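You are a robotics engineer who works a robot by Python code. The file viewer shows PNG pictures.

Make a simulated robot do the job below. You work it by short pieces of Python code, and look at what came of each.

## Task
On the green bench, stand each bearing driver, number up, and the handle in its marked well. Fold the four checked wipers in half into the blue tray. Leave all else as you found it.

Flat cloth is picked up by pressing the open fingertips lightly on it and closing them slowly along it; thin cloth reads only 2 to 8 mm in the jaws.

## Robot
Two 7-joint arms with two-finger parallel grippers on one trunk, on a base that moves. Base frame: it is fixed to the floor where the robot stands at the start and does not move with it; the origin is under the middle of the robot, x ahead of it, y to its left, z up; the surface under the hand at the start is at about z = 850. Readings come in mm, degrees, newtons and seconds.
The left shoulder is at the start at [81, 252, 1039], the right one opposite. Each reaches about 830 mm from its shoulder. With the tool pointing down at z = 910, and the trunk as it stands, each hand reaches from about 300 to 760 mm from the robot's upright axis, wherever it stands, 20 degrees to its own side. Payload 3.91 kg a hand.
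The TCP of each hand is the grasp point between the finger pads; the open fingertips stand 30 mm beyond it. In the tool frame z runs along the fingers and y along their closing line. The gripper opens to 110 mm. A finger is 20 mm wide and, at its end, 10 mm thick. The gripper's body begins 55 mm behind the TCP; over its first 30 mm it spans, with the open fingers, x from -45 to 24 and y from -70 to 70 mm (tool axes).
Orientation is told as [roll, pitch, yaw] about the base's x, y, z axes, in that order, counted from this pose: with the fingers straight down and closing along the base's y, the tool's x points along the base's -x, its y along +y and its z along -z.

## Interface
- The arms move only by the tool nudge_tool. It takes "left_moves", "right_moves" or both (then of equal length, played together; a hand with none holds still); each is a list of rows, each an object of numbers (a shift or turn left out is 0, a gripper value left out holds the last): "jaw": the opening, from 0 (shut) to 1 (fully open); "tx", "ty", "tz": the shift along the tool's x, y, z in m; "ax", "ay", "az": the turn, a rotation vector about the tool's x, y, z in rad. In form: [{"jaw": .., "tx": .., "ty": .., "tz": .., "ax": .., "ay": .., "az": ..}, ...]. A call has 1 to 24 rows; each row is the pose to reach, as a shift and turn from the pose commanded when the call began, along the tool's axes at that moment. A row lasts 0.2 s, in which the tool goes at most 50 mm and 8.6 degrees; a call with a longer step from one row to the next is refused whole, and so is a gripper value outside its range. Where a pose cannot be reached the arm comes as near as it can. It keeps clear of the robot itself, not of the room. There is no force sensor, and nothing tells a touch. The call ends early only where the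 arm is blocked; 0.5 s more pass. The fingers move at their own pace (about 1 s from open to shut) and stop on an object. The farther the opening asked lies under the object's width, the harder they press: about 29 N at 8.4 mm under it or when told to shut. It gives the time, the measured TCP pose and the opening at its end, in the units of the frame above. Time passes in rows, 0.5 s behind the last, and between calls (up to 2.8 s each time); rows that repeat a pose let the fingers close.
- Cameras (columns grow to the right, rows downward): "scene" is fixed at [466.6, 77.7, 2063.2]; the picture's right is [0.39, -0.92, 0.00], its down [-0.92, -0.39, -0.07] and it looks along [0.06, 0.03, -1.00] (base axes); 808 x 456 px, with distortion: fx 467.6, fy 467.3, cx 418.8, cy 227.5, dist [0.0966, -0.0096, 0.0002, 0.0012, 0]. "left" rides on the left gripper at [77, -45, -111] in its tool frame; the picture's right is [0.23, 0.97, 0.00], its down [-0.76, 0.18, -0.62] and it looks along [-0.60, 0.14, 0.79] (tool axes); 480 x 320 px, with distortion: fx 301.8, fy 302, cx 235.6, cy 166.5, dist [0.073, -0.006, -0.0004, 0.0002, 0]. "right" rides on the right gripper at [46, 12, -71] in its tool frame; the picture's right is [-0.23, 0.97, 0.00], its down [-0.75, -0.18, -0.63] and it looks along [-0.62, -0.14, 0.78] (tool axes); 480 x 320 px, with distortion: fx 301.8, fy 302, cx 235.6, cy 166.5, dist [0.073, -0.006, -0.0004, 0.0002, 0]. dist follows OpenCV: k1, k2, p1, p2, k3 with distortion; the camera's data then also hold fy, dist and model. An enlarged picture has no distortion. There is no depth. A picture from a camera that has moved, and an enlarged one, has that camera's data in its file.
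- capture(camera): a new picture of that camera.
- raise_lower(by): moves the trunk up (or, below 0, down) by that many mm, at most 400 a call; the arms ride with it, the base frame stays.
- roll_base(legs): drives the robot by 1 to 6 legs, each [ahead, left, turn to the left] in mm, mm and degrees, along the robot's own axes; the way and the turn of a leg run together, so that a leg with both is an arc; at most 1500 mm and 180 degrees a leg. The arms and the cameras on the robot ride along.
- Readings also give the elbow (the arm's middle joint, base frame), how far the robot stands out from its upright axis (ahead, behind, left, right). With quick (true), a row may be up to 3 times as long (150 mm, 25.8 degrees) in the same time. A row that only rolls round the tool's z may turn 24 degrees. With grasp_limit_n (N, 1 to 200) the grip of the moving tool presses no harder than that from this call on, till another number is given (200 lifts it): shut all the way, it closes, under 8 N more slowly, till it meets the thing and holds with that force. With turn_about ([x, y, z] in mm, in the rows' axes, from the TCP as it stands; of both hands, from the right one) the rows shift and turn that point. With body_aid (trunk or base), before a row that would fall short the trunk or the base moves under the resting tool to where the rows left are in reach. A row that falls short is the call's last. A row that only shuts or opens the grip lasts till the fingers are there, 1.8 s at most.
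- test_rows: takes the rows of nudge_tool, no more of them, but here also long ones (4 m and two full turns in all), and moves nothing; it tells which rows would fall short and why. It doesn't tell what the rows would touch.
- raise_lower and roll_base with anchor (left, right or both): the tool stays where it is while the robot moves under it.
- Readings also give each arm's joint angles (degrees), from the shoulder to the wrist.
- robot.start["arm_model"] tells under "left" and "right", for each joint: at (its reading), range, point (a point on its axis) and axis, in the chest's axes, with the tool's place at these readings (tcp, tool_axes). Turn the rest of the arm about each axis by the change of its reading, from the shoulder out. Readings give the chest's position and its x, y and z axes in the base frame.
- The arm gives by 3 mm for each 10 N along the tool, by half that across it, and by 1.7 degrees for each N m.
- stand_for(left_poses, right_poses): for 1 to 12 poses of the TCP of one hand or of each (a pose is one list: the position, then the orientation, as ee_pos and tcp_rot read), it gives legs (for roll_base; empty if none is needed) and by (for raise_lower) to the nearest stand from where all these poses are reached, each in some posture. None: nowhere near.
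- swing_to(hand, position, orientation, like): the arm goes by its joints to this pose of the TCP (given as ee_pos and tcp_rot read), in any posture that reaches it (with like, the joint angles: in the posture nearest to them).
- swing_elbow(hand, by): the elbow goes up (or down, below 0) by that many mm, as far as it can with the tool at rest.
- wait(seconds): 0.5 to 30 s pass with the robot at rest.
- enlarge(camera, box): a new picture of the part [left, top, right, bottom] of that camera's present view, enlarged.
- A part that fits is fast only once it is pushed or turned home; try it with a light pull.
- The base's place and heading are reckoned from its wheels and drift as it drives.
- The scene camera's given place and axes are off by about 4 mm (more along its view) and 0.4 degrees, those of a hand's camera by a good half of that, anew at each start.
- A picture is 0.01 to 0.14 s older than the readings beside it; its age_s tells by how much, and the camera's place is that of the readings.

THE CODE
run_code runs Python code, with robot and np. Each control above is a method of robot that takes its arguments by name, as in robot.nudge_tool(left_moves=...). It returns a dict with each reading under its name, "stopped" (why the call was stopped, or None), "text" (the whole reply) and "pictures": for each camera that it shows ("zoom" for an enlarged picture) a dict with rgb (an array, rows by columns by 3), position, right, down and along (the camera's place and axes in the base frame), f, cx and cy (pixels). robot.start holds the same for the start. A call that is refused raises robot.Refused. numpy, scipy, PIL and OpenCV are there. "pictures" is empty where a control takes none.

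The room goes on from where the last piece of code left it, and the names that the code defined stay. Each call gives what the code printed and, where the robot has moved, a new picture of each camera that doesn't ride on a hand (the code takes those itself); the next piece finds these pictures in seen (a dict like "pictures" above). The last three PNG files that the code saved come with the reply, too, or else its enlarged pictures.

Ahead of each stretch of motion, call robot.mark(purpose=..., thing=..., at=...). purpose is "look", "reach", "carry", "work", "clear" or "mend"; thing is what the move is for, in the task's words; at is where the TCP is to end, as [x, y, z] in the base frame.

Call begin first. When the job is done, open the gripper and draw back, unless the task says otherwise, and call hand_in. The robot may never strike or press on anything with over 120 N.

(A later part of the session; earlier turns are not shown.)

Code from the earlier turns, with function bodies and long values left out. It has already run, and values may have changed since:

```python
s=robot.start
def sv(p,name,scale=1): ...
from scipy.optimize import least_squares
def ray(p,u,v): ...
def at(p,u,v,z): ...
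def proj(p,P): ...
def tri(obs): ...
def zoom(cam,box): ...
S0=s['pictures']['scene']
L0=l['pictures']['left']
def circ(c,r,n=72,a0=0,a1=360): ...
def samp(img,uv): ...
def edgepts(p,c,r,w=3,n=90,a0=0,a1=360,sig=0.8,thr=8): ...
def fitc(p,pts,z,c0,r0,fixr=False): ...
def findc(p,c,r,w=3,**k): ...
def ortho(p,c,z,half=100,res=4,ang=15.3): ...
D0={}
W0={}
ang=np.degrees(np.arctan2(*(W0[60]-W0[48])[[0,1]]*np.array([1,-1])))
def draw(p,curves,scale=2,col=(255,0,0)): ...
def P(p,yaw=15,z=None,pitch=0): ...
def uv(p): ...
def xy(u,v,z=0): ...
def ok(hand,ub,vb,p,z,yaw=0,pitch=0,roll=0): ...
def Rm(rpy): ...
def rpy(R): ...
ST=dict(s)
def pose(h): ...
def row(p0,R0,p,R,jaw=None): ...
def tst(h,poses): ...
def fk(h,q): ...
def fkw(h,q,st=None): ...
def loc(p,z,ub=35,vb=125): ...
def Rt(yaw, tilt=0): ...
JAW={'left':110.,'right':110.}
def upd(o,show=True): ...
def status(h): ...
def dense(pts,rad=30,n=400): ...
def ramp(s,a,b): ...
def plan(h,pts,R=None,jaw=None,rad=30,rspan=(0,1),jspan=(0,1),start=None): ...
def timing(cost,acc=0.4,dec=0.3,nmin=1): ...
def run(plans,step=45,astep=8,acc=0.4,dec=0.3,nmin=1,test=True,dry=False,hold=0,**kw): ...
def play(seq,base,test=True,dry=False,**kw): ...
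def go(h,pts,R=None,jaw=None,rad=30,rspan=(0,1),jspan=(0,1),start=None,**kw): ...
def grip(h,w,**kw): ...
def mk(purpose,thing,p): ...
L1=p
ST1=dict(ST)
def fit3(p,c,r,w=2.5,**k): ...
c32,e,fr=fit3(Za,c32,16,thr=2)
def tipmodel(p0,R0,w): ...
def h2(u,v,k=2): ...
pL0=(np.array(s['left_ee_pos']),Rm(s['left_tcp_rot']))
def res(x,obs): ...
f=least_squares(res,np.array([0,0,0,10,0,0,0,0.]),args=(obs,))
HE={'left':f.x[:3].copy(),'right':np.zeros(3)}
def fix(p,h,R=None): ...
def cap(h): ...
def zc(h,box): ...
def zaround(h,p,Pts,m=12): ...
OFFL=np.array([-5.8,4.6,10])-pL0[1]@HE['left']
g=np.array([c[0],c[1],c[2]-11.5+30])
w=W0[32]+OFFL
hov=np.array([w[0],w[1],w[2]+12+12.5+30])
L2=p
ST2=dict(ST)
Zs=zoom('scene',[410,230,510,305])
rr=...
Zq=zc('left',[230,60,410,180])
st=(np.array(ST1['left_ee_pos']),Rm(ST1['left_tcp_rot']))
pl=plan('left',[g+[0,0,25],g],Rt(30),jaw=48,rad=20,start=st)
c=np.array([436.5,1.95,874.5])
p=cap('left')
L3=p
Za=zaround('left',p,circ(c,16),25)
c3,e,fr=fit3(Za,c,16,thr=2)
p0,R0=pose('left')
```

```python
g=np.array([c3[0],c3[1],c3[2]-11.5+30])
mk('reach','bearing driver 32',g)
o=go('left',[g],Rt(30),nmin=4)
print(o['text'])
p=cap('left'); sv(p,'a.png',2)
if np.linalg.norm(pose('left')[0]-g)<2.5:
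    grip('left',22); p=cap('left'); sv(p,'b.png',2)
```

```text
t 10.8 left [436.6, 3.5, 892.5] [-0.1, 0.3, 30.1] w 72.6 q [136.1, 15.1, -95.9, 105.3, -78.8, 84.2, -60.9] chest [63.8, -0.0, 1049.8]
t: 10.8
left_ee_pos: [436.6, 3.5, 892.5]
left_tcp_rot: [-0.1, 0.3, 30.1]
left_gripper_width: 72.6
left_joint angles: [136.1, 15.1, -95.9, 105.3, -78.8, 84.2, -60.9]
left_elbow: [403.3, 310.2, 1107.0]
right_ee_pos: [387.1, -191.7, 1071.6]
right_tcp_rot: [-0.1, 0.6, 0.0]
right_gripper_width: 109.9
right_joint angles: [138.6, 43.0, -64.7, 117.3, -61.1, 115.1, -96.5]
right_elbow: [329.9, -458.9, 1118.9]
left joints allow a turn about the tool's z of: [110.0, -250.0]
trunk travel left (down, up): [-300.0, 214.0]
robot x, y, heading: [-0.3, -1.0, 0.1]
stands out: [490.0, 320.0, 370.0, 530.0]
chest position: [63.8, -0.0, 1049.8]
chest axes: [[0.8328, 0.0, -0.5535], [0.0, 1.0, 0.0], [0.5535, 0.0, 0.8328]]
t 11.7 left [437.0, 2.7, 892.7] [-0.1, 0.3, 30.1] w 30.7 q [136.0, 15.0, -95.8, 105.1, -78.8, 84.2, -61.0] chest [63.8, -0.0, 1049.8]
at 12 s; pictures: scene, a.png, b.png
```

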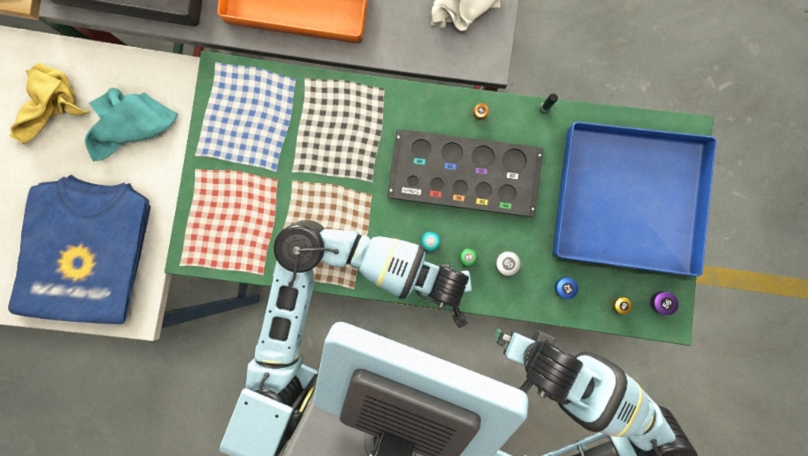

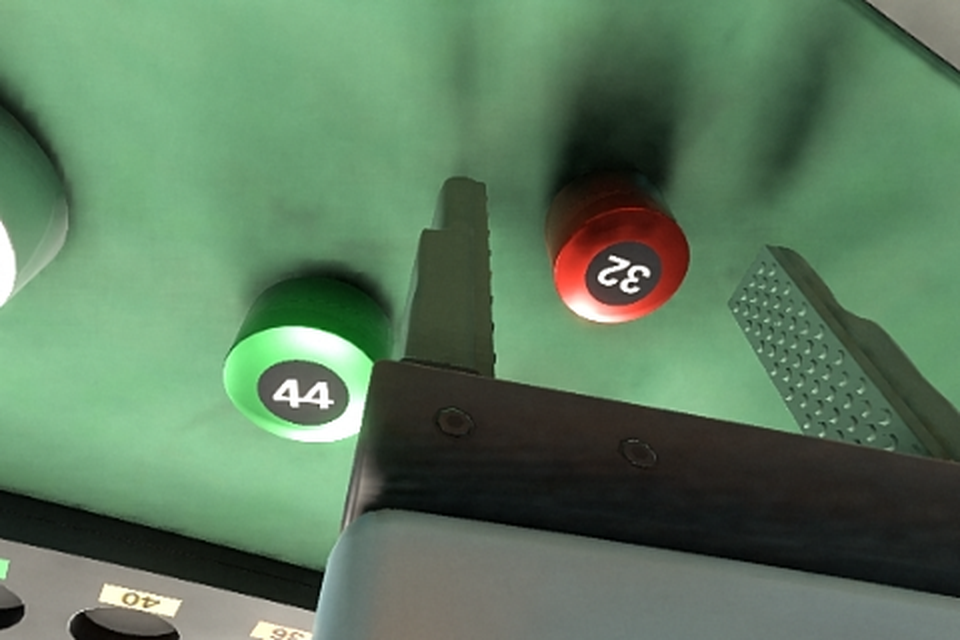

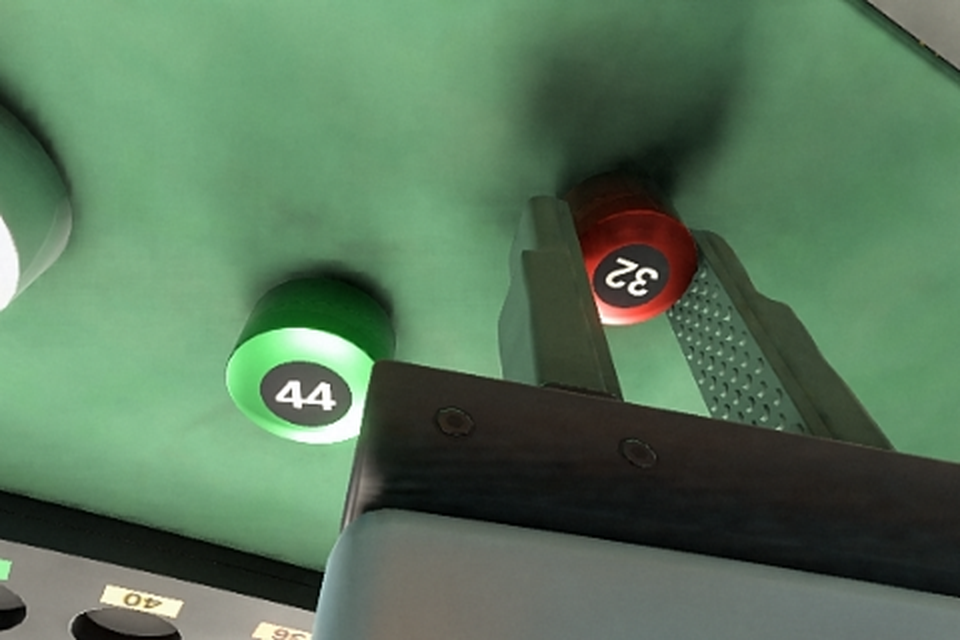

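```python
L5=p
for nm,p_,st,fx in (('L0',L0,s,0),('L1',L1,ST1,0),('L2',L2,ST2,1),('L5',L5,ST,1)):
    p0=np.array(st['left_ee_pos']);R0=Rm(st['left_tcp_rot'])
    print(nm,R0.T@(p_['position']-p0)+fx*HE['left'],R0.T@p_['right'],R0.T@p_['along'],p_['f'],p_['cx'],p_['cy'])
im=np.vstack([np.hstack([L0['rgb'],L1['rgb']]),np.hstack([L2['rgb'],L3['rgb']]),np.hstack([L5['rgb'],cap('left')['rgb']])])
sv(im,'a.png',1.3)
```

```text
L0 [  77.3   -44.52 -110.12] [0.23 0.97 0.01] [-0.6   0.14  0.79] 301.8 235.6 166.5
L1 [  73.44  -52.45 -111.06] [0.24 0.97 0.  ] [-0.6   0.14  0.79] 301.8 235.6 166.5
L2 [  71.61  -50.02 -112.16] [0.23 0.97 0.01] [-0.6   0.14  0.79] 301.8 235.6 166.5
L5 [  73.34  -51.53 -111.63] [0.24 0.97 0.  ] [-0.6   0.14  0.79] 301.8 235.6 166.5
at 12 s; pictures: a.png
```

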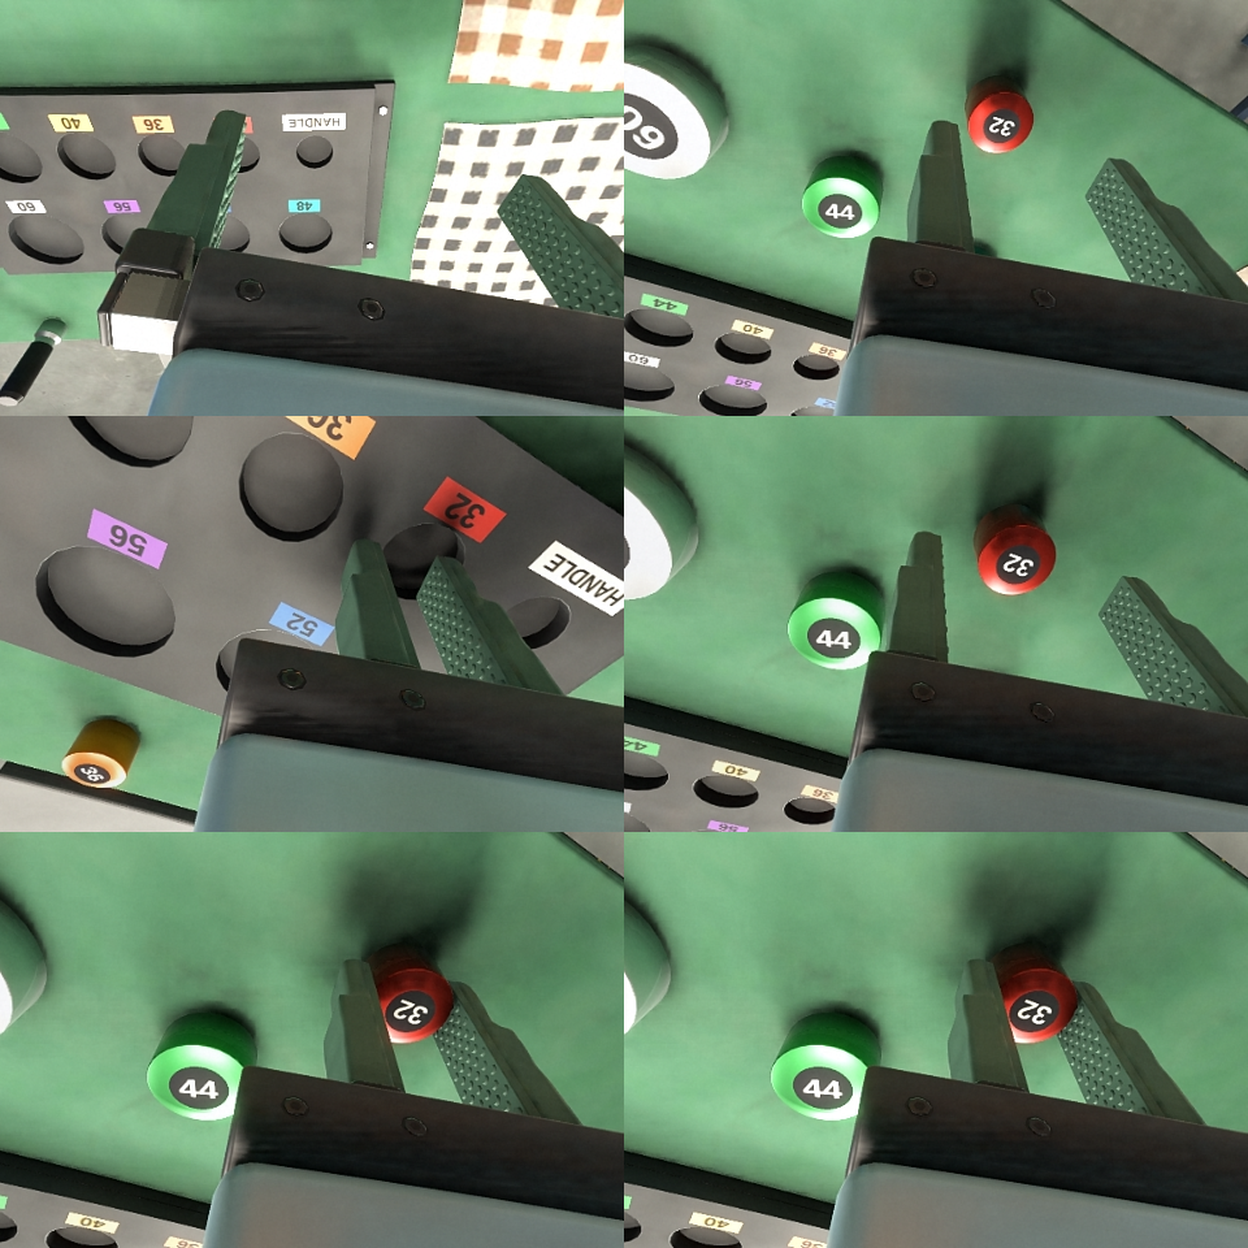

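```python
WUV={48:(0,0),52:(80.75,0),56:(161.5,0),60:(242.3,0),32:(52.2,-86.8),36:(112.8,-86.8),40:(173.35,-86.8),44:(233.95,-86.8),'H':(-10.1,-86.8)}
WR={n:(n+3.05)/2 for n in WUV if n!='H'}; WR['H']=14.9
def wellpos(B,n):
    t=np.radians(B[3]); v=np.array([np.cos(t),np.sin(t),0]); u=np.array([np.sin(t),-np.cos(t),0])
    return np.array(B[:3])+u*WUV[n][0]+v*WUV[n][1]
def fitblock(pics,B,wells,ws=(4,2,1.0),zsig=3,ysig=1,verbose=True):
    B=np.array(B,float); B0=B.copy()
    for w in ws:
        O=[];Dr=[];N=[]
        for p in pics:
            for n in wells:
                pts=edgepts(p,wellpos(B,n),WR[n],w,n=120,thr=2.5)
                for q in pts:
                    o,d=ray(p,*q);O.append(o);Dr.append(d);N.append(n)
        O=np.array(O);Dr=np.array(Dr);RR=np.array([WR[n] for n in N]);UV=np.array([WUV[n] for n in N])
        def f(x):
            X=O+Dr*((x[2]-O[:,2])/Dr[:,2])[:,None]; t=np.radians(x[3])
            C=x[:2]+UV[:,:1]*[np.sin(t),-np.cos(t)]+UV[:,1:]*[np.cos(t),np.sin(t)]
            return np.r_[np.linalg.norm(X[:,:2]-C,axis=1)-RR,(x[2]-B0[2])/zsig*0.3,(x[3]-B0[3])/ysig*0.3]
        for sc in (w/3,0.3,0.2): B=least_squares(f,B,loss='cauchy',f_scale=sc).x
    r_=f(B)[:-2]; N=np.array([str(n) for n in N])
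    if verbose: print('block',B,{n:(int(np.sum(abs(r_[N==n])<0.35)),int(np.sum(N==n))) for n in sorted(set(N))})
    return B
BL=fitblock([L2],np.r_[W0[48]+[-3.5,2.8,4],ang],[32,36,40,56,52,'H'])
print(wellpos(BL,32))
w=wellpos(BL,32); hov=w+[0,0,10+12.5+30]
mk('carry','bearing driver 32',w+[0,0,32.5])
p0,_=pose('left')
go('left',[p0+[0,0,50],[hov[0],hov[1],p0[2]+50],hov],Rt(30),rad=25)
p=cap('left'); L6=p
BL=fitblock([p],BL,[32,36,40,56,52,'H'])
p0,R0=pose('left')
cd=p0+R0@np.array([0,0,18.5]); Za=zaround('left',p,circ(cd,16),30)
cd,e,fr=fit3(Za,cd,16,w=1.5,thr=2); print(cd,e,fr,'tool',R0.T@(cd-p0),'well',wellpos(BL,32))
sv(draw(p,[circ(wellpos(BL,n),WR[n]) for n in WUV]+[circ(cd,16)],2),'a.png'); sv(draw(Za,[circ(cd,16),circ(cd-[0,0,24],16),circ(wellpos(BL,32),17.5)],2),'b.png')
```

```text
block [732.58 186.6  866.63  14.82] {np.str_('32'): (53, 87), np.str_('36'): (112, 115), np.str_('40'): (44, 49), np.str_('52'): (26, 61), np.str_('56'): (51, 97), np.str_('H'): (76, 89)}
[662.03 113.93 866.63]
t 14.1 left [662.0, 114.3, 919.9] [0.1, 0.0, 30.1] w 30.7 q [132.8, 11.6, -95.0, 52.0, -81.0, 93.2, -109.6] chest [63.9, 0.1, 1049.2]
block [732.81 186.8  867.22  14.83] {np.str_('32'): (31, 65), np.str_('36'): (105, 112), np.str_('40'): (38, 41), np.str_('52'): (49, 85), np.str_('56'): (70, 103), np.str_('H'): (48, 83)}
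[660.79 115.8  901.03] 0.0875941014637256 0.9558823529411765 tool [ 0.29  1.87 18.87] well [662.26 114.13 867.22]
at 14 s; pictures: scene, a.png, b.png
```

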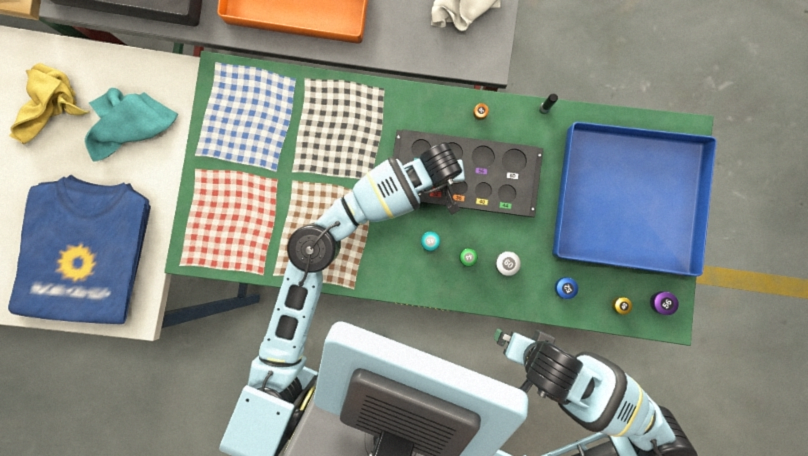

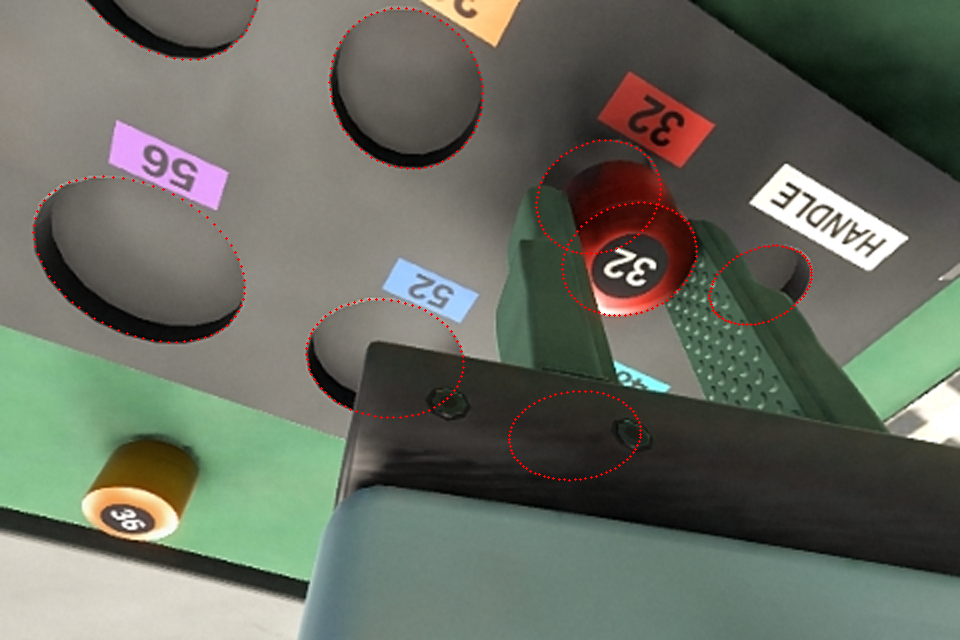

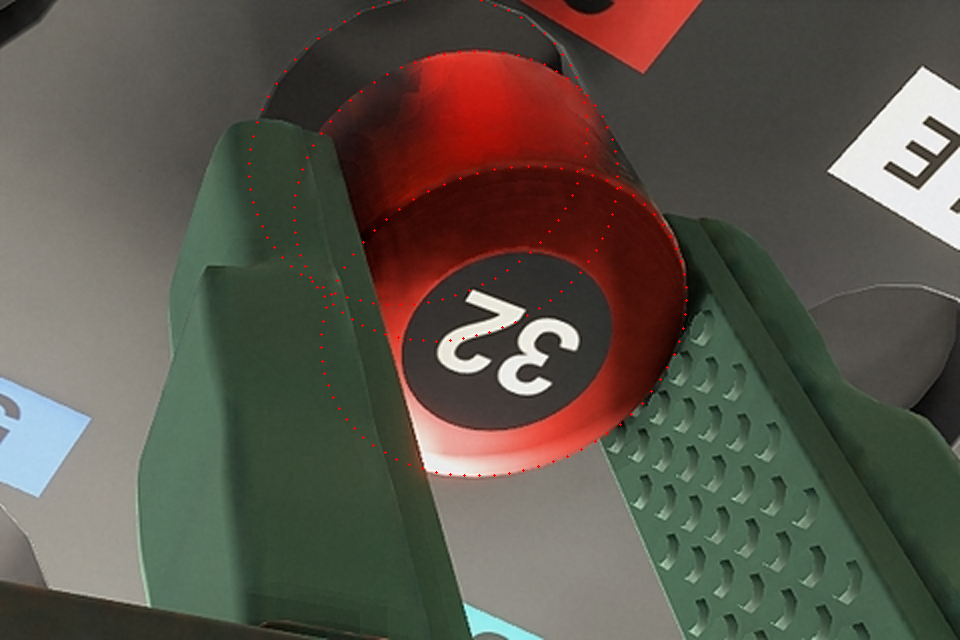

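```python
def seat(h,cd,w,top=14.0,over=0.3):
    p0,R0=pose(h); d=np.array([w[0]-cd[0],w[1]-cd[1],w[2]+top-over-cd[2]])
    gap=cd[2]-(top+10)-w[2]
    tgt=p0+d
    go(h,[p0+[d[0],d[1],-max(gap-4,1)],tgt],None,rad=3,nmin=5)
    e=pose(h)[0]-tgt; print('delta',d,'err',e); return e
e=seat('left',cd,wellpos(BL,32))
p=cap('left'); p0,R0=pose('left')
Za=zaround('left',p,circ(p0+R0@np.array([0,0,18.5]),16),30)
B2=fitblock([p],BL,[36,40,56,52,'H'])
cd2,e_,fr=fit3(Za,p0+R0@np.array([0.3,1.9,18.9]),16,w=1.5,thr=2); print(cd2-wellpos(B2,32))
sv(Za,'a.png',2)
```

```text
t 15.3 left [662.8, 112.6, 900.7] [0.1, 0.0, 30.2] w 30.7 q [131.2, 11.5, -95.5, 52.3, -81.8, 91.5, -109.3] chest [63.9, -0.0, 1049.2]
delta [  1.47  -1.67 -20.11] err [-0.67 -0.03  0.91]
block [732.51 186.85 866.99  14.84] {np.str_('36'): (111, 114), np.str_('40'): (45, 49), np.str_('52'): (24, 62), np.str_('56'): (25, 69), np.str_('H'): (65, 89)}
[-0.37  0.05 14.83]
at 15 s; pictures: scene, a.png
```

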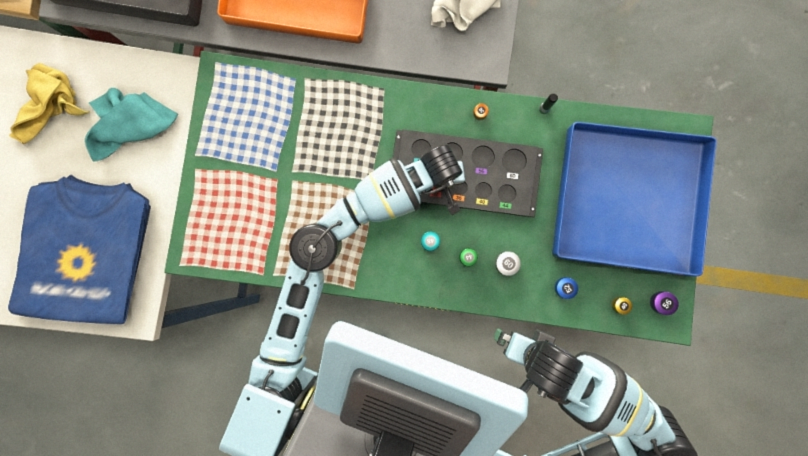

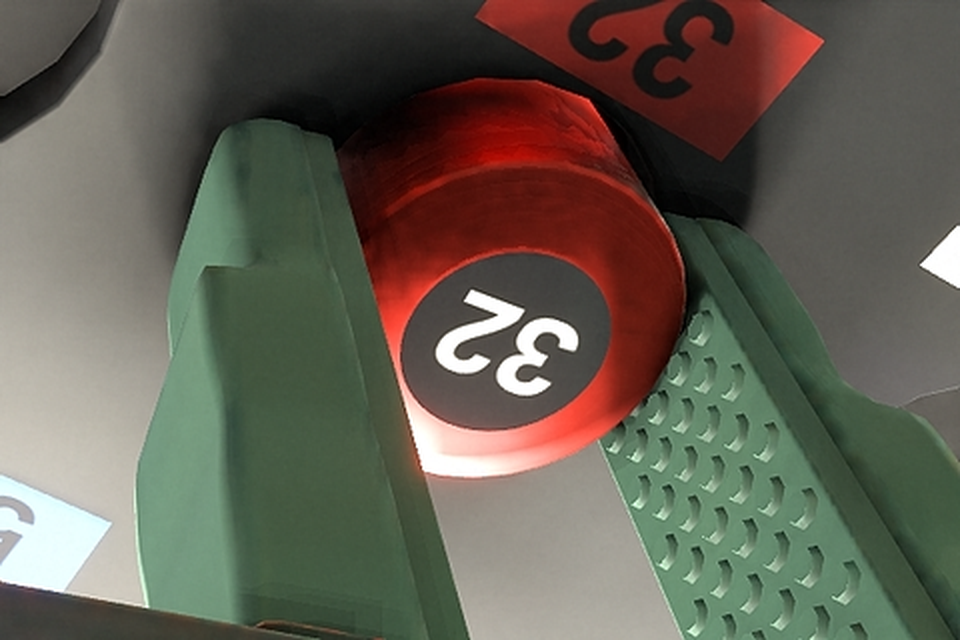

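```python
def near_driver(h,n,c,R,first=None,zup=45,jaw=None,stop=12):
    p0,_=pose(h); hov=np.array([c[0],c[1],c[2]+stop])-30*R[:,2]
    zt=max(p0[2]+zup,hov[2]+28)
    pts=[[p0[0],p0[1],zt]]+([] if first is None else list(first))+[[hov[0],hov[1],zt],hov]
    mk('reach','bearing driver %d'%n,hov-[0,0,stop+11.5])
    go(h,pts,R,jaw=jaw or min(110,n+36),rad=30,jspan=(0.15,0.7),rspan=(0.1,0.85))
    return look_driver(h,n,c)
def look_driver(h,n,c,w=5):
    p=cap(h); 
    c1=np.array(c,float)
    c1,rr,e,fr,_=findc(p,c1,n/2,w,thr=3)
    Za=zaround(h,p,circ(c1,n/2),22)
    c1,e,fr=fit3(Za,c1,n/2,thr=2)
    p0,R0=pose(h); print('driver',n,c1,'fit',round(e,2),round(fr,2),'moved',c1-c,'in tool',R0.T@(c1-p0))
    sv(draw(p,[tipmodel(p0,R0,ST[h+'_gripper_width']),circ(c1,n/2)],2),'a.png'); sv(draw(Za,[circ(c1,n/2),circ(c1-[0,0,24],n/2)],1.5),'b.png')
    return c1
mk('clear','bearing driver 32',pose('left')[0]+[0,0,45])
grip('left',44)
c=near_driver('left',48,np.r_[(D0[48]+[-1.5,5,0])[:2],874.3],Rt(30))
```

```text
t 15.9 left [662.8, 112.5, 900.1] [0.0, 0.0, 30.2] w 43.6 q [131.1, 11.6, -95.4, 52.4, -81.8, 91.3, -109.3] chest [63.8, -0.0, 1049.2]
t 17.8 left [521.1, 74.6, 915.4] [-0.1, -0.1, 29.6] w 83.5 q [136.7, 23.1, -95.8, 94.4, -78.2, 88.4, -79.8] chest [63.8, -0.0, 1049.2]
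driver 48 [521.37  74.57 873.84] fit 0.07 0.99 moved [-0.02  0.13 -0.46] in tool [-0.15 -0.09 41.56]
at 18 s; pictures: scene, a.png, b.png
```

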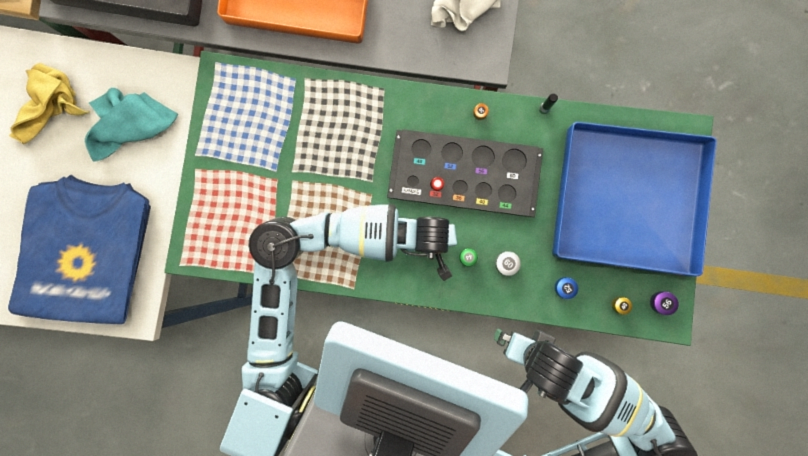

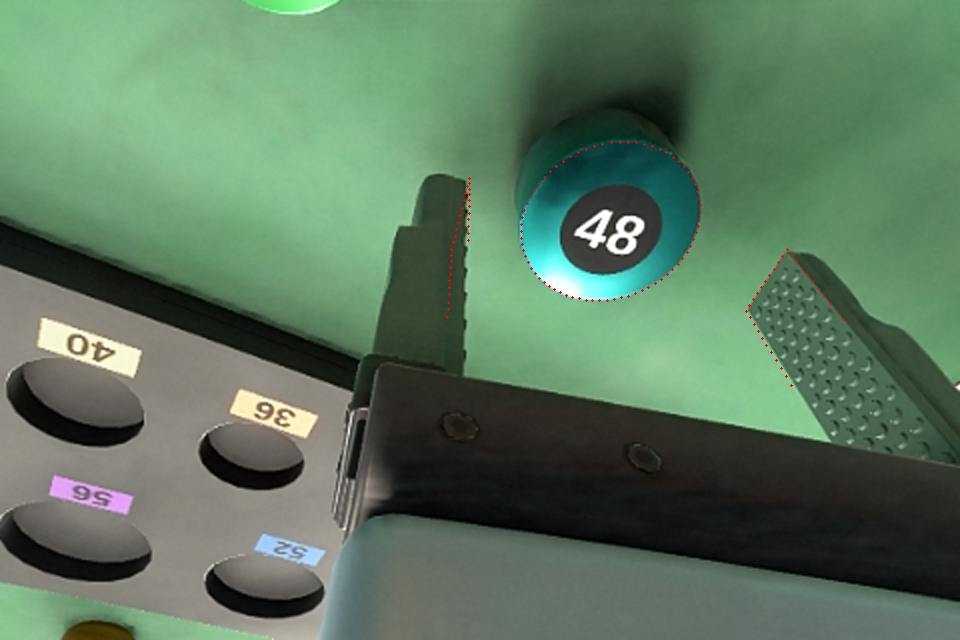

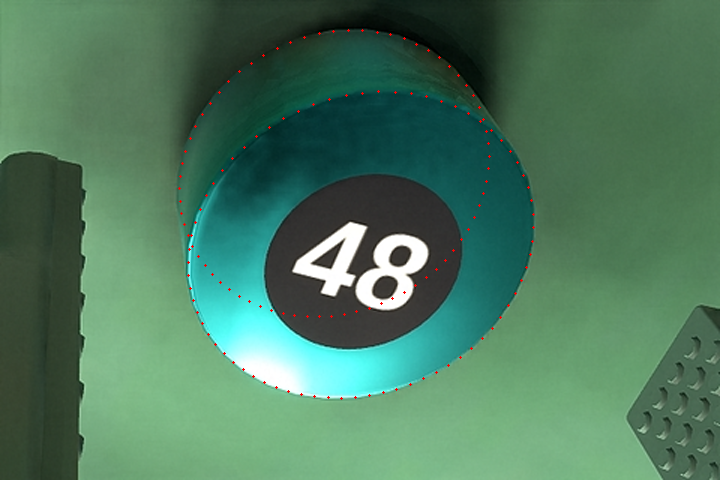

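```python
def take(h,n,c,R,depth=11.5):
    g=np.array([c[0],c[1],c[2]-depth])-30*R[:,2]
    go(h,[g],R,nmin=4)
    e=pose(h)[0]-g
    if np.linalg.norm(e)>2.8: print('err',e); sv(cap(h),'a.png',2); raise RuntimeError('not there')
    grip(h,n-10)
    if not n-4<ST[h+'_gripper_width']<n+1.5: sv(cap(h),'a.png',2); raise RuntimeError('bad grip')
    return g
g=take('left',48,c,Rt(30))
mk('carry','bearing driver 48',wellpos(BL,48)+[0,0,32.5])
go('left',[g+[0,0,40],g+[25,0,65]],Rt(30),rad=25)
o=upd(robot.roll_base(legs=[[129,-18,15.1]])); print(o['text'])
p=cap('left'); sv(p,'a.png',2); sv(cap('right'),'b.png',2)
```

```text
t 18.9 left [521.8, 74.4, 892.3] [0.3, -0.1, 30.1] w 83.5 q [134.7, 22.8, -97.0, 94.7, -80.1, 86.9, -78.9] chest [63.9, -0.0, 1049.2]
t 19.7 left [521.9, 74.3, 892.4] [0.3, -0.1, 30.1] w 46.9 q [134.7, 22.9, -97.0, 94.8, -80.1, 86.9, -78.9] chest [63.9, -0.0, 1049.2]
t 20.9 left [546.4, 74.4, 958.2] [0.0, 0.0, 30.1] w 46.9 q [139.0, 20.5, -92.9, 85.8, -75.9, 93.5, -84.6] chest [64.0, -0.0, 1049.2]
t: 22.6
left_ee_pos: [637.5, 214.4, 957.3]
left_tcp_rot: [0.0, 0.0, 45.3]
left_gripper_width: 46.9
left_joint angles: [139.0, 20.6, -93.0, 85.9, -75.9, 93.5, -84.5]
left_elbow: [417.9, 430.1, 1121.9]
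right_ee_pos: [553.5, -85.0, 1071.2]
right_tcp_rot: [-0.1, 0.6, 15.1]
right_gripper_width: 109.9
right_joint angles: [138.7, 42.9, -64.7, 117.2, -61.0, 115.2, -96.5]
right_elbow: [567.8, -358.0, 1119.0]
trunk travel left (down, up): [-299.0, 215.0]
robot x, y, heading: [124.7, 3.6, 15.3]
stands out: [600.0, 320.0, 410.0, 530.0]
chest position: [191.6, 15.8, 1049.1]
chest axes: [[0.8033, 0.2173, -0.5545], [-0.2612, 0.9653, 0.0], [0.5353, 0.1448, 0.8322]]
at 23 s; pictures: scene, a.png, b.png
```

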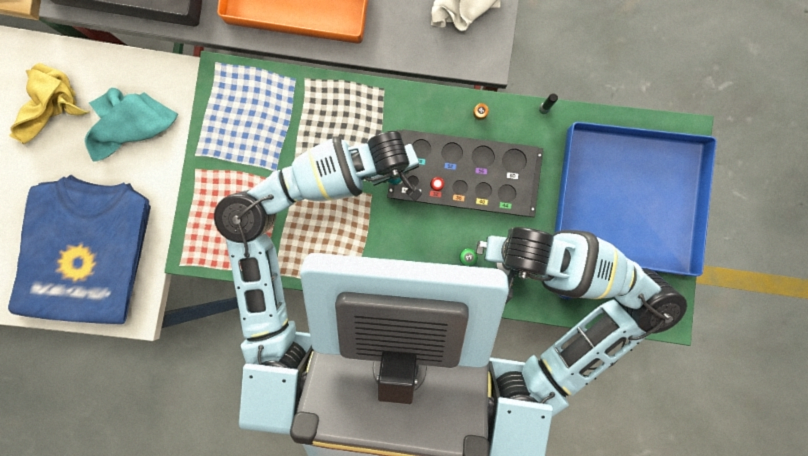

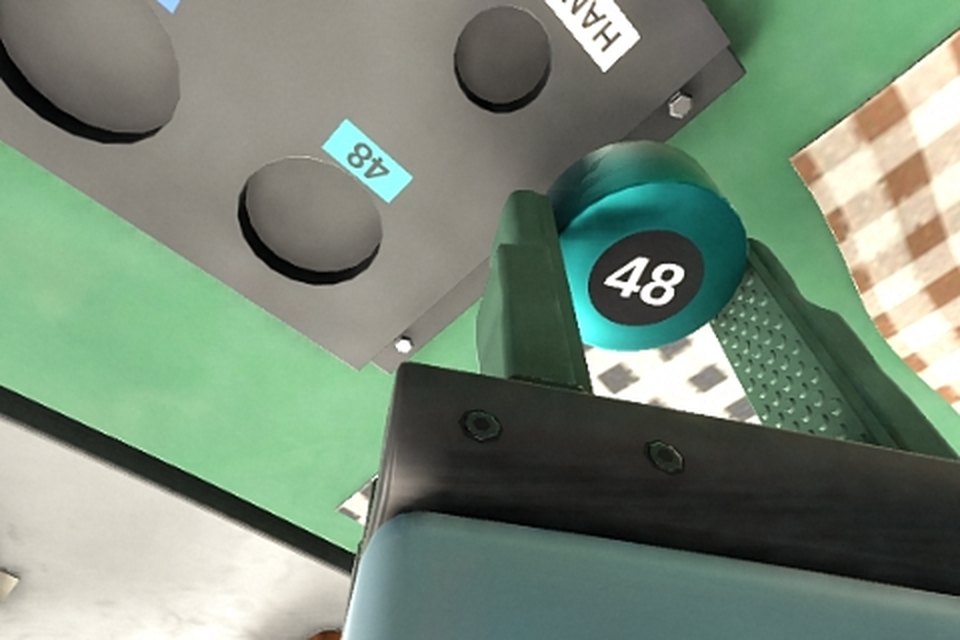

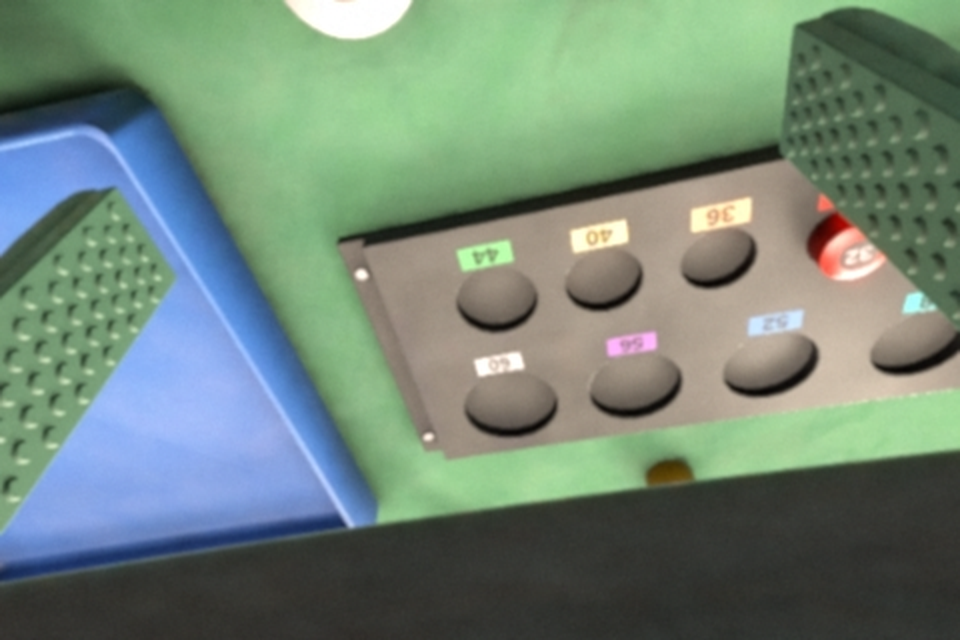

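```python
BL=fitblock([p],BL,[48,52,'H'],ws=(6,3,1.5,1))
HELD={}
def held(h,n,p,guess=None):
    p0,R0=pose(h); g=p0+R0@np.array([0,0,18.5]) if guess is None else guess
    Za=zaround(h,p,circ(g,n/2),25)
    cd,e,fr=fit3(Za,g,n/2,w=3,thr=2); print('held',cd,'fit',round(e,2),round(fr,2),'tool',R0.T@(cd-p0))
    HELD[h]=R0.T@(cd-p0)
    return cd,Za
def over_well(h,n,B,R,via=(),wells=None,gap=10,zc_=None):
    p0,R0=pose(h); w=wellpos(B,n); hov=w+[0,0,gap+24]-R@HELD[h]
    zt=max(hov[2]+25,zc_ or 0)
    mk('carry','bearing driver %d'%n,hov-[0,0,gap+10])
    go(h,list(via)+[[hov[0],hov[1],zt],hov],R,rad=28,rspan=(0.1,0.85))
    return check_well(h,n,B,wells)
def check_well(h,n,B,wells=None):
    p=cap(h); p0,R0=pose(h)
    B=fitblock([p],B,wells or FREE,ws=(4,2,1.0))
    cd,Za=held(h,n,p,p0+R0@HELD[h]); print('well-driver',wellpos(B,n)-cd)
    sv(draw(p,[circ(wellpos(B,k),WR[k]) for k in WUV]+[circ(cd,n/2)],2),'a.png'); sv(draw(Za,[circ(cd,n/2),circ(cd-[0,0,24],n/2),circ(wellpos(B,n),WR[n])],1.5),'b.png')
    return cd,B
FREE=[48,52,56,60,36,40,44,'H']
cd,Za=held('left',48,p)
cd,BL=over_well('left',48,BL,Rt(45.3))
```

```text
block [735.3  184.53 867.68  14.7 ] {np.str_('48'): (97, 110), np.str_('52'): (54, 62), np.str_('H'): (112, 113)}
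held [636.08 215.96 938.84] fit 0.11 0.96 tool [-0.12  2.11 18.46]
t 24.1 left [736.4, 183.3, 920.9] [0.1, 0.2, 45.3] w 46.9 q [133.1, 1.4, -94.5, 50.2, -79.9, 92.9, -101.1] chest [191.4, 15.7, 1049.1]
block [733.69 184.62 867.    14.62] {np.str_('44'): (0, 1), np.str_('48'): (59, 81), np.str_('52'): (49, 49), np.str_('60'): (0, 5), np.str_('H'): (24, 24)}
held [735.26 184.91 902.64] fit 0.14 0.96 tool [-0.41  1.91 18.26]
well-driver [ -1.58  -0.29 -35.64]
at 24 s; pictures: scene, a.png, b.png
```

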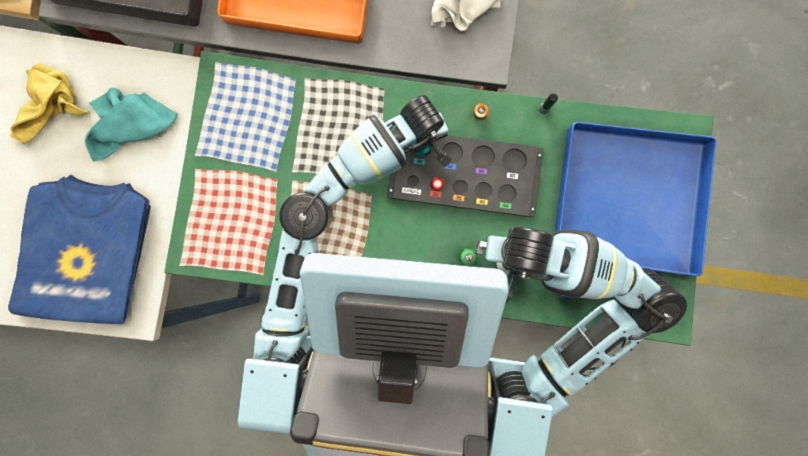

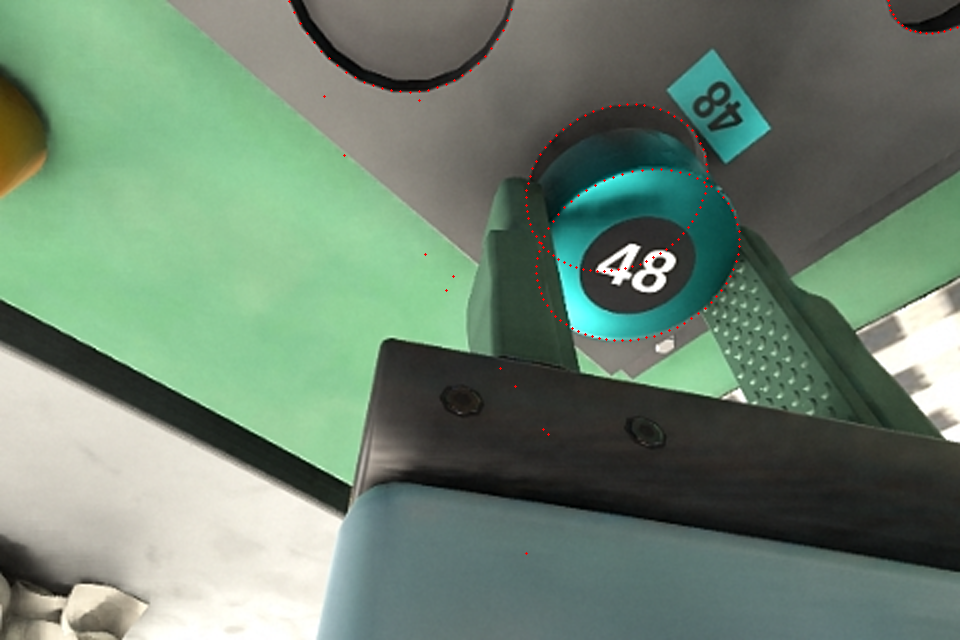

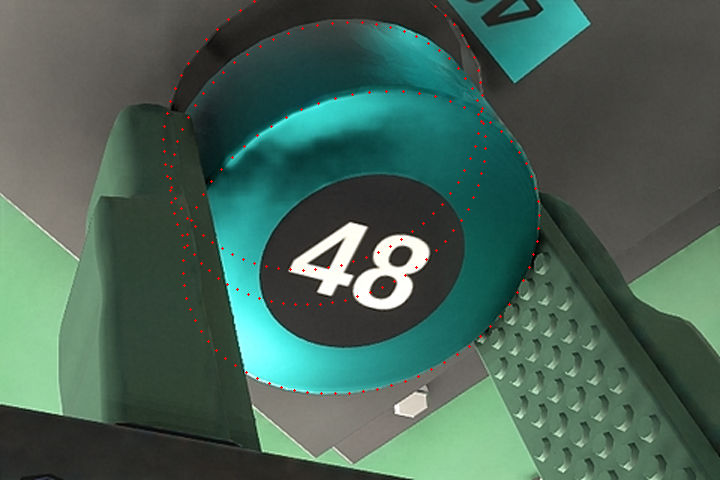

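```python
def seated(h,n,B,wells=None):
    p=cap(h); p0,R0=pose(h)
    B2=fitblock([p],B,wells or FREE,ws=(2,1),verbose=False)
    cd,Za=held(h,n,p,p0+R0@HELD[h]); d=cd-wellpos(B2,n); print('seated offset',d); sv(Za,'c.png',1.5)
    return d
e=seat('left',cd,wellpos(BL,48),top=14.3)
d=seated('left',48,BL)
Rr1=zoom('right',[0,70,120,150]); Rr2=zoom('right',[360,0,480,100]); STr=dict(ST)
sv(Rr1,'a.png',2); sv(Rr2,'b.png',2)
```

```text
t 25.4 left [734.6, 183.4, 900.2] [0.1, 0.1, 45.3] w 46.9 q [131.4, 2.1, -95.2, 52.1, -80.8, 91.1, -100.1] chest [191.1, 15.9, 1049.2]
delta [ -1.58  -0.29 -21.64] err [-0.22  0.39  0.94]
held [733.   184.47 882.17] fit 0.13 0.93 tool [ 0.33  1.86 18.03]
seated offset [-0.52 -0.01 15.39]
at 25 s; pictures: scene, c.png, a.png, b.png
```

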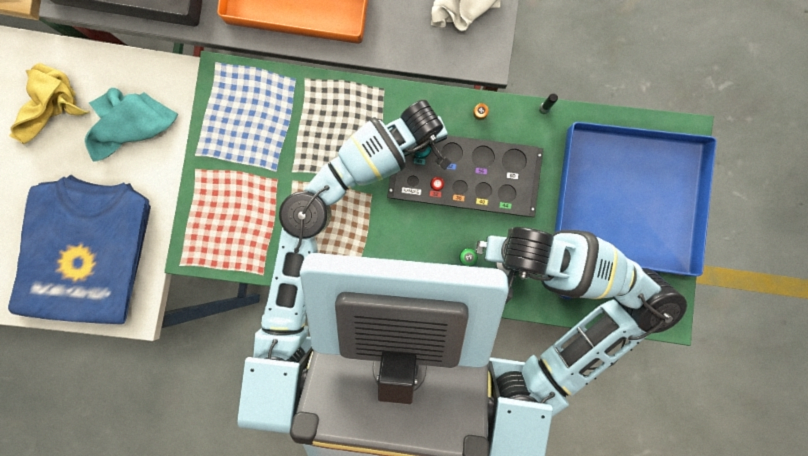

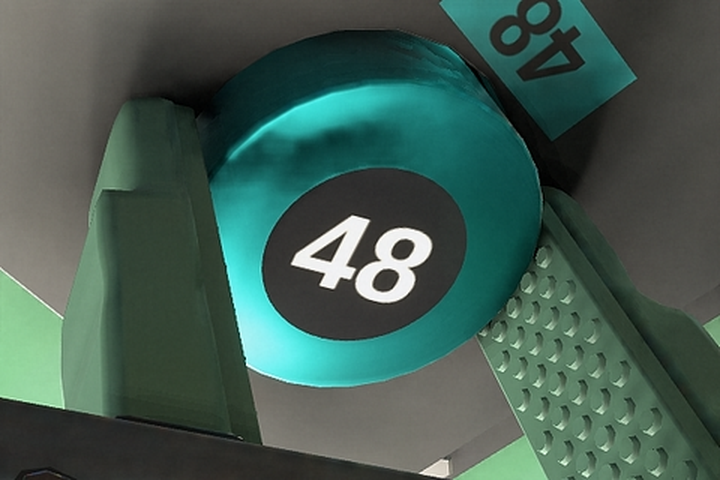

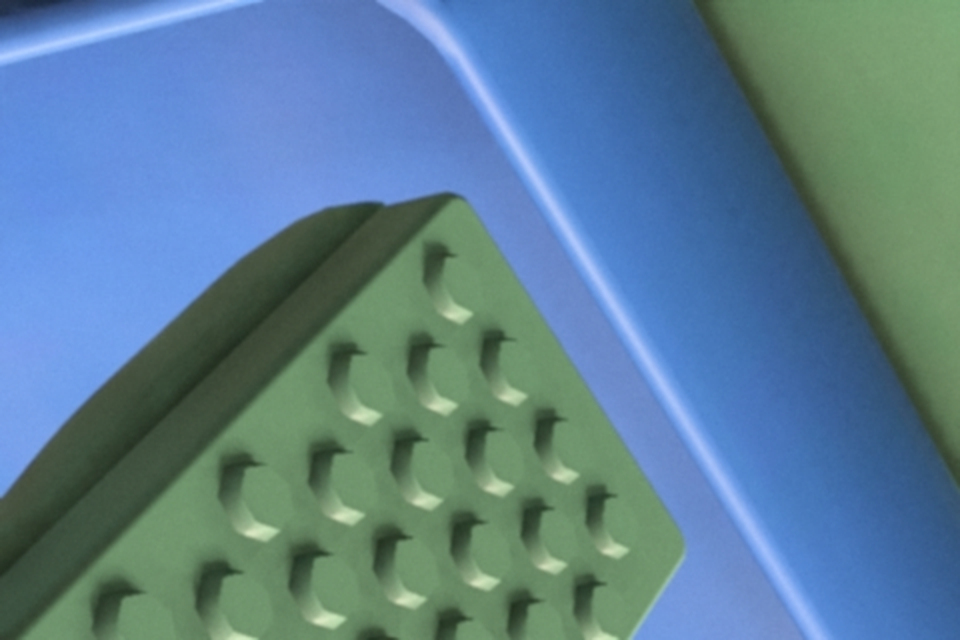

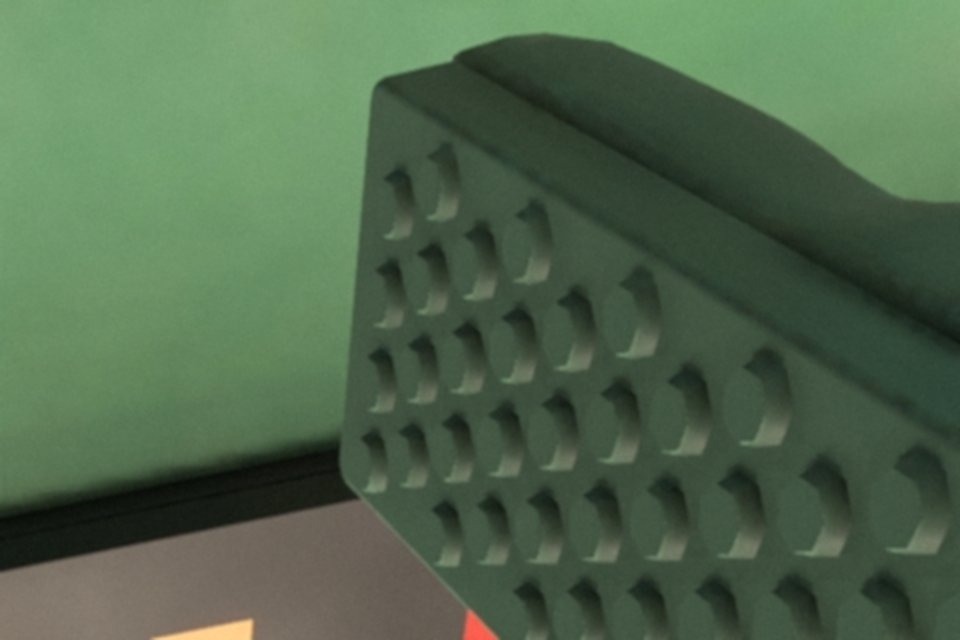

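```python
pr=pose('right')
obs=[(Rr1,pr,109.9,(1,-1),(462,194)),(Rr1,pr,109.9,(-1,-1),(688,543)),(Rr2,pr,109.9,(1,1),(374,82)),(Rr2,pr,109.9,(-1,1),(339,478))]
def res2(x,obs): return np.r_[res(x,obs),(x[4]-0.56)/0.2]
f=least_squares(res2,np.array([0,0,0,10,0,0,0,0.]),args=(obs,));print(f.x,f.fun)
HE['right']=f.x[:3].copy()
pR=cap('right')
BR=fitblock([pR],BL,[52,56,60,36,40,44],ws=(8,5,2.5,1.5))
print('offset to scene',wellpos(BR,44)-W0[44],wellpos(BR,52)-W0[52])
sv(draw(pR,[circ(wellpos(BR,k),WR[k]) for k in WUV],2),'a.png')
```

```text
[ 2.26 -1.36 -1.02  9.6   0.54 -0.4   0.11 -0.15] [-0.67 -1.23  0.67  1.2  -0.65  1.13  0.79 -1.13 -0.99  0.28 -0.38 -0.4   0.54 -0.09]
block [732.5  187.69 855.45  15.21] {np.str_('36'): (40, 96), np.str_('40'): (58, 106), np.str_('44'): (50, 114), np.str_('52'): (46, 102), np.str_('56'): (49, 98), np.str_('60'): (27, 102)}
offset to scene [-2.68  3.52 -7.55] [-2.65  3.35 -7.55]
at 25 s; pictures: a.png
```

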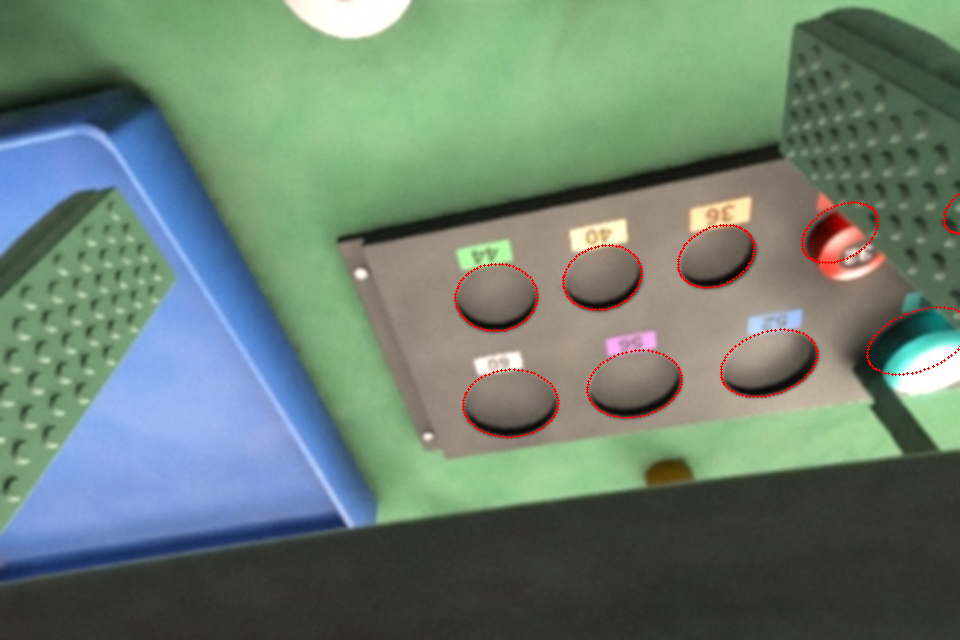

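```python
p0,_=pose('left'); park=xy(-270,560,1000)
mk('clear','bearing driver 48',park)
grip('left',60); FREE.remove(48)
p0,_=pose('left')
c=np.r_[(D0[44]+[-3.5,4,0])[:2],872]; RR=Rt(-15); hov=c+[0,0,44]
mk('reach','bearing driver 44',c+[0,0,18.5])
run({'left':plan('left',[p0+[0,0,70],park],Rt(105.3),rad=45,rspan=(0.15,1)),
     'right':plan('right',[hov+[0,0,45],hov],RR,jaw=80,rad=40,rspan=(0,0.85),jspan=(0,0.7))})
status('left');status('right')
c=look_driver('right',44,c,w=7)
```

```text
t 25.9 left [735.0, 182.3, 900.0] [0.1, 0.0, 45.3] w 59.4 q [131.4, 2.1, -95.2, 52.2, -80.9, 91.0, -100.0] chest [191.1, 15.7, 1049.2]
t 28.9 left [468.9, 408.5, 998.4] [-0.2, 0.3, 105.2] w 59.7 q [150.8, 63.3, -95.1, 116.7, -70.3, 101.2, -35.0] chest [191.4, 15.7, 1049.9]
t 28.9 right [519.3, -32.5, 915.8] [0.0, 0.0, -15.3] w 80.2 q [136.1, 39.5, -89.3, 131.5, -77.1, 90.1, -57.4] chest [191.4, 15.7, 1049.9]
driver 44 [520.49 -32.77 870.53] fit 0.06 0.99 moved [ 1.13 -0.11 -1.47] in tool [-1.22  0.05 45.27]
at 29 s; pictures: scene, a.png, b.png
```

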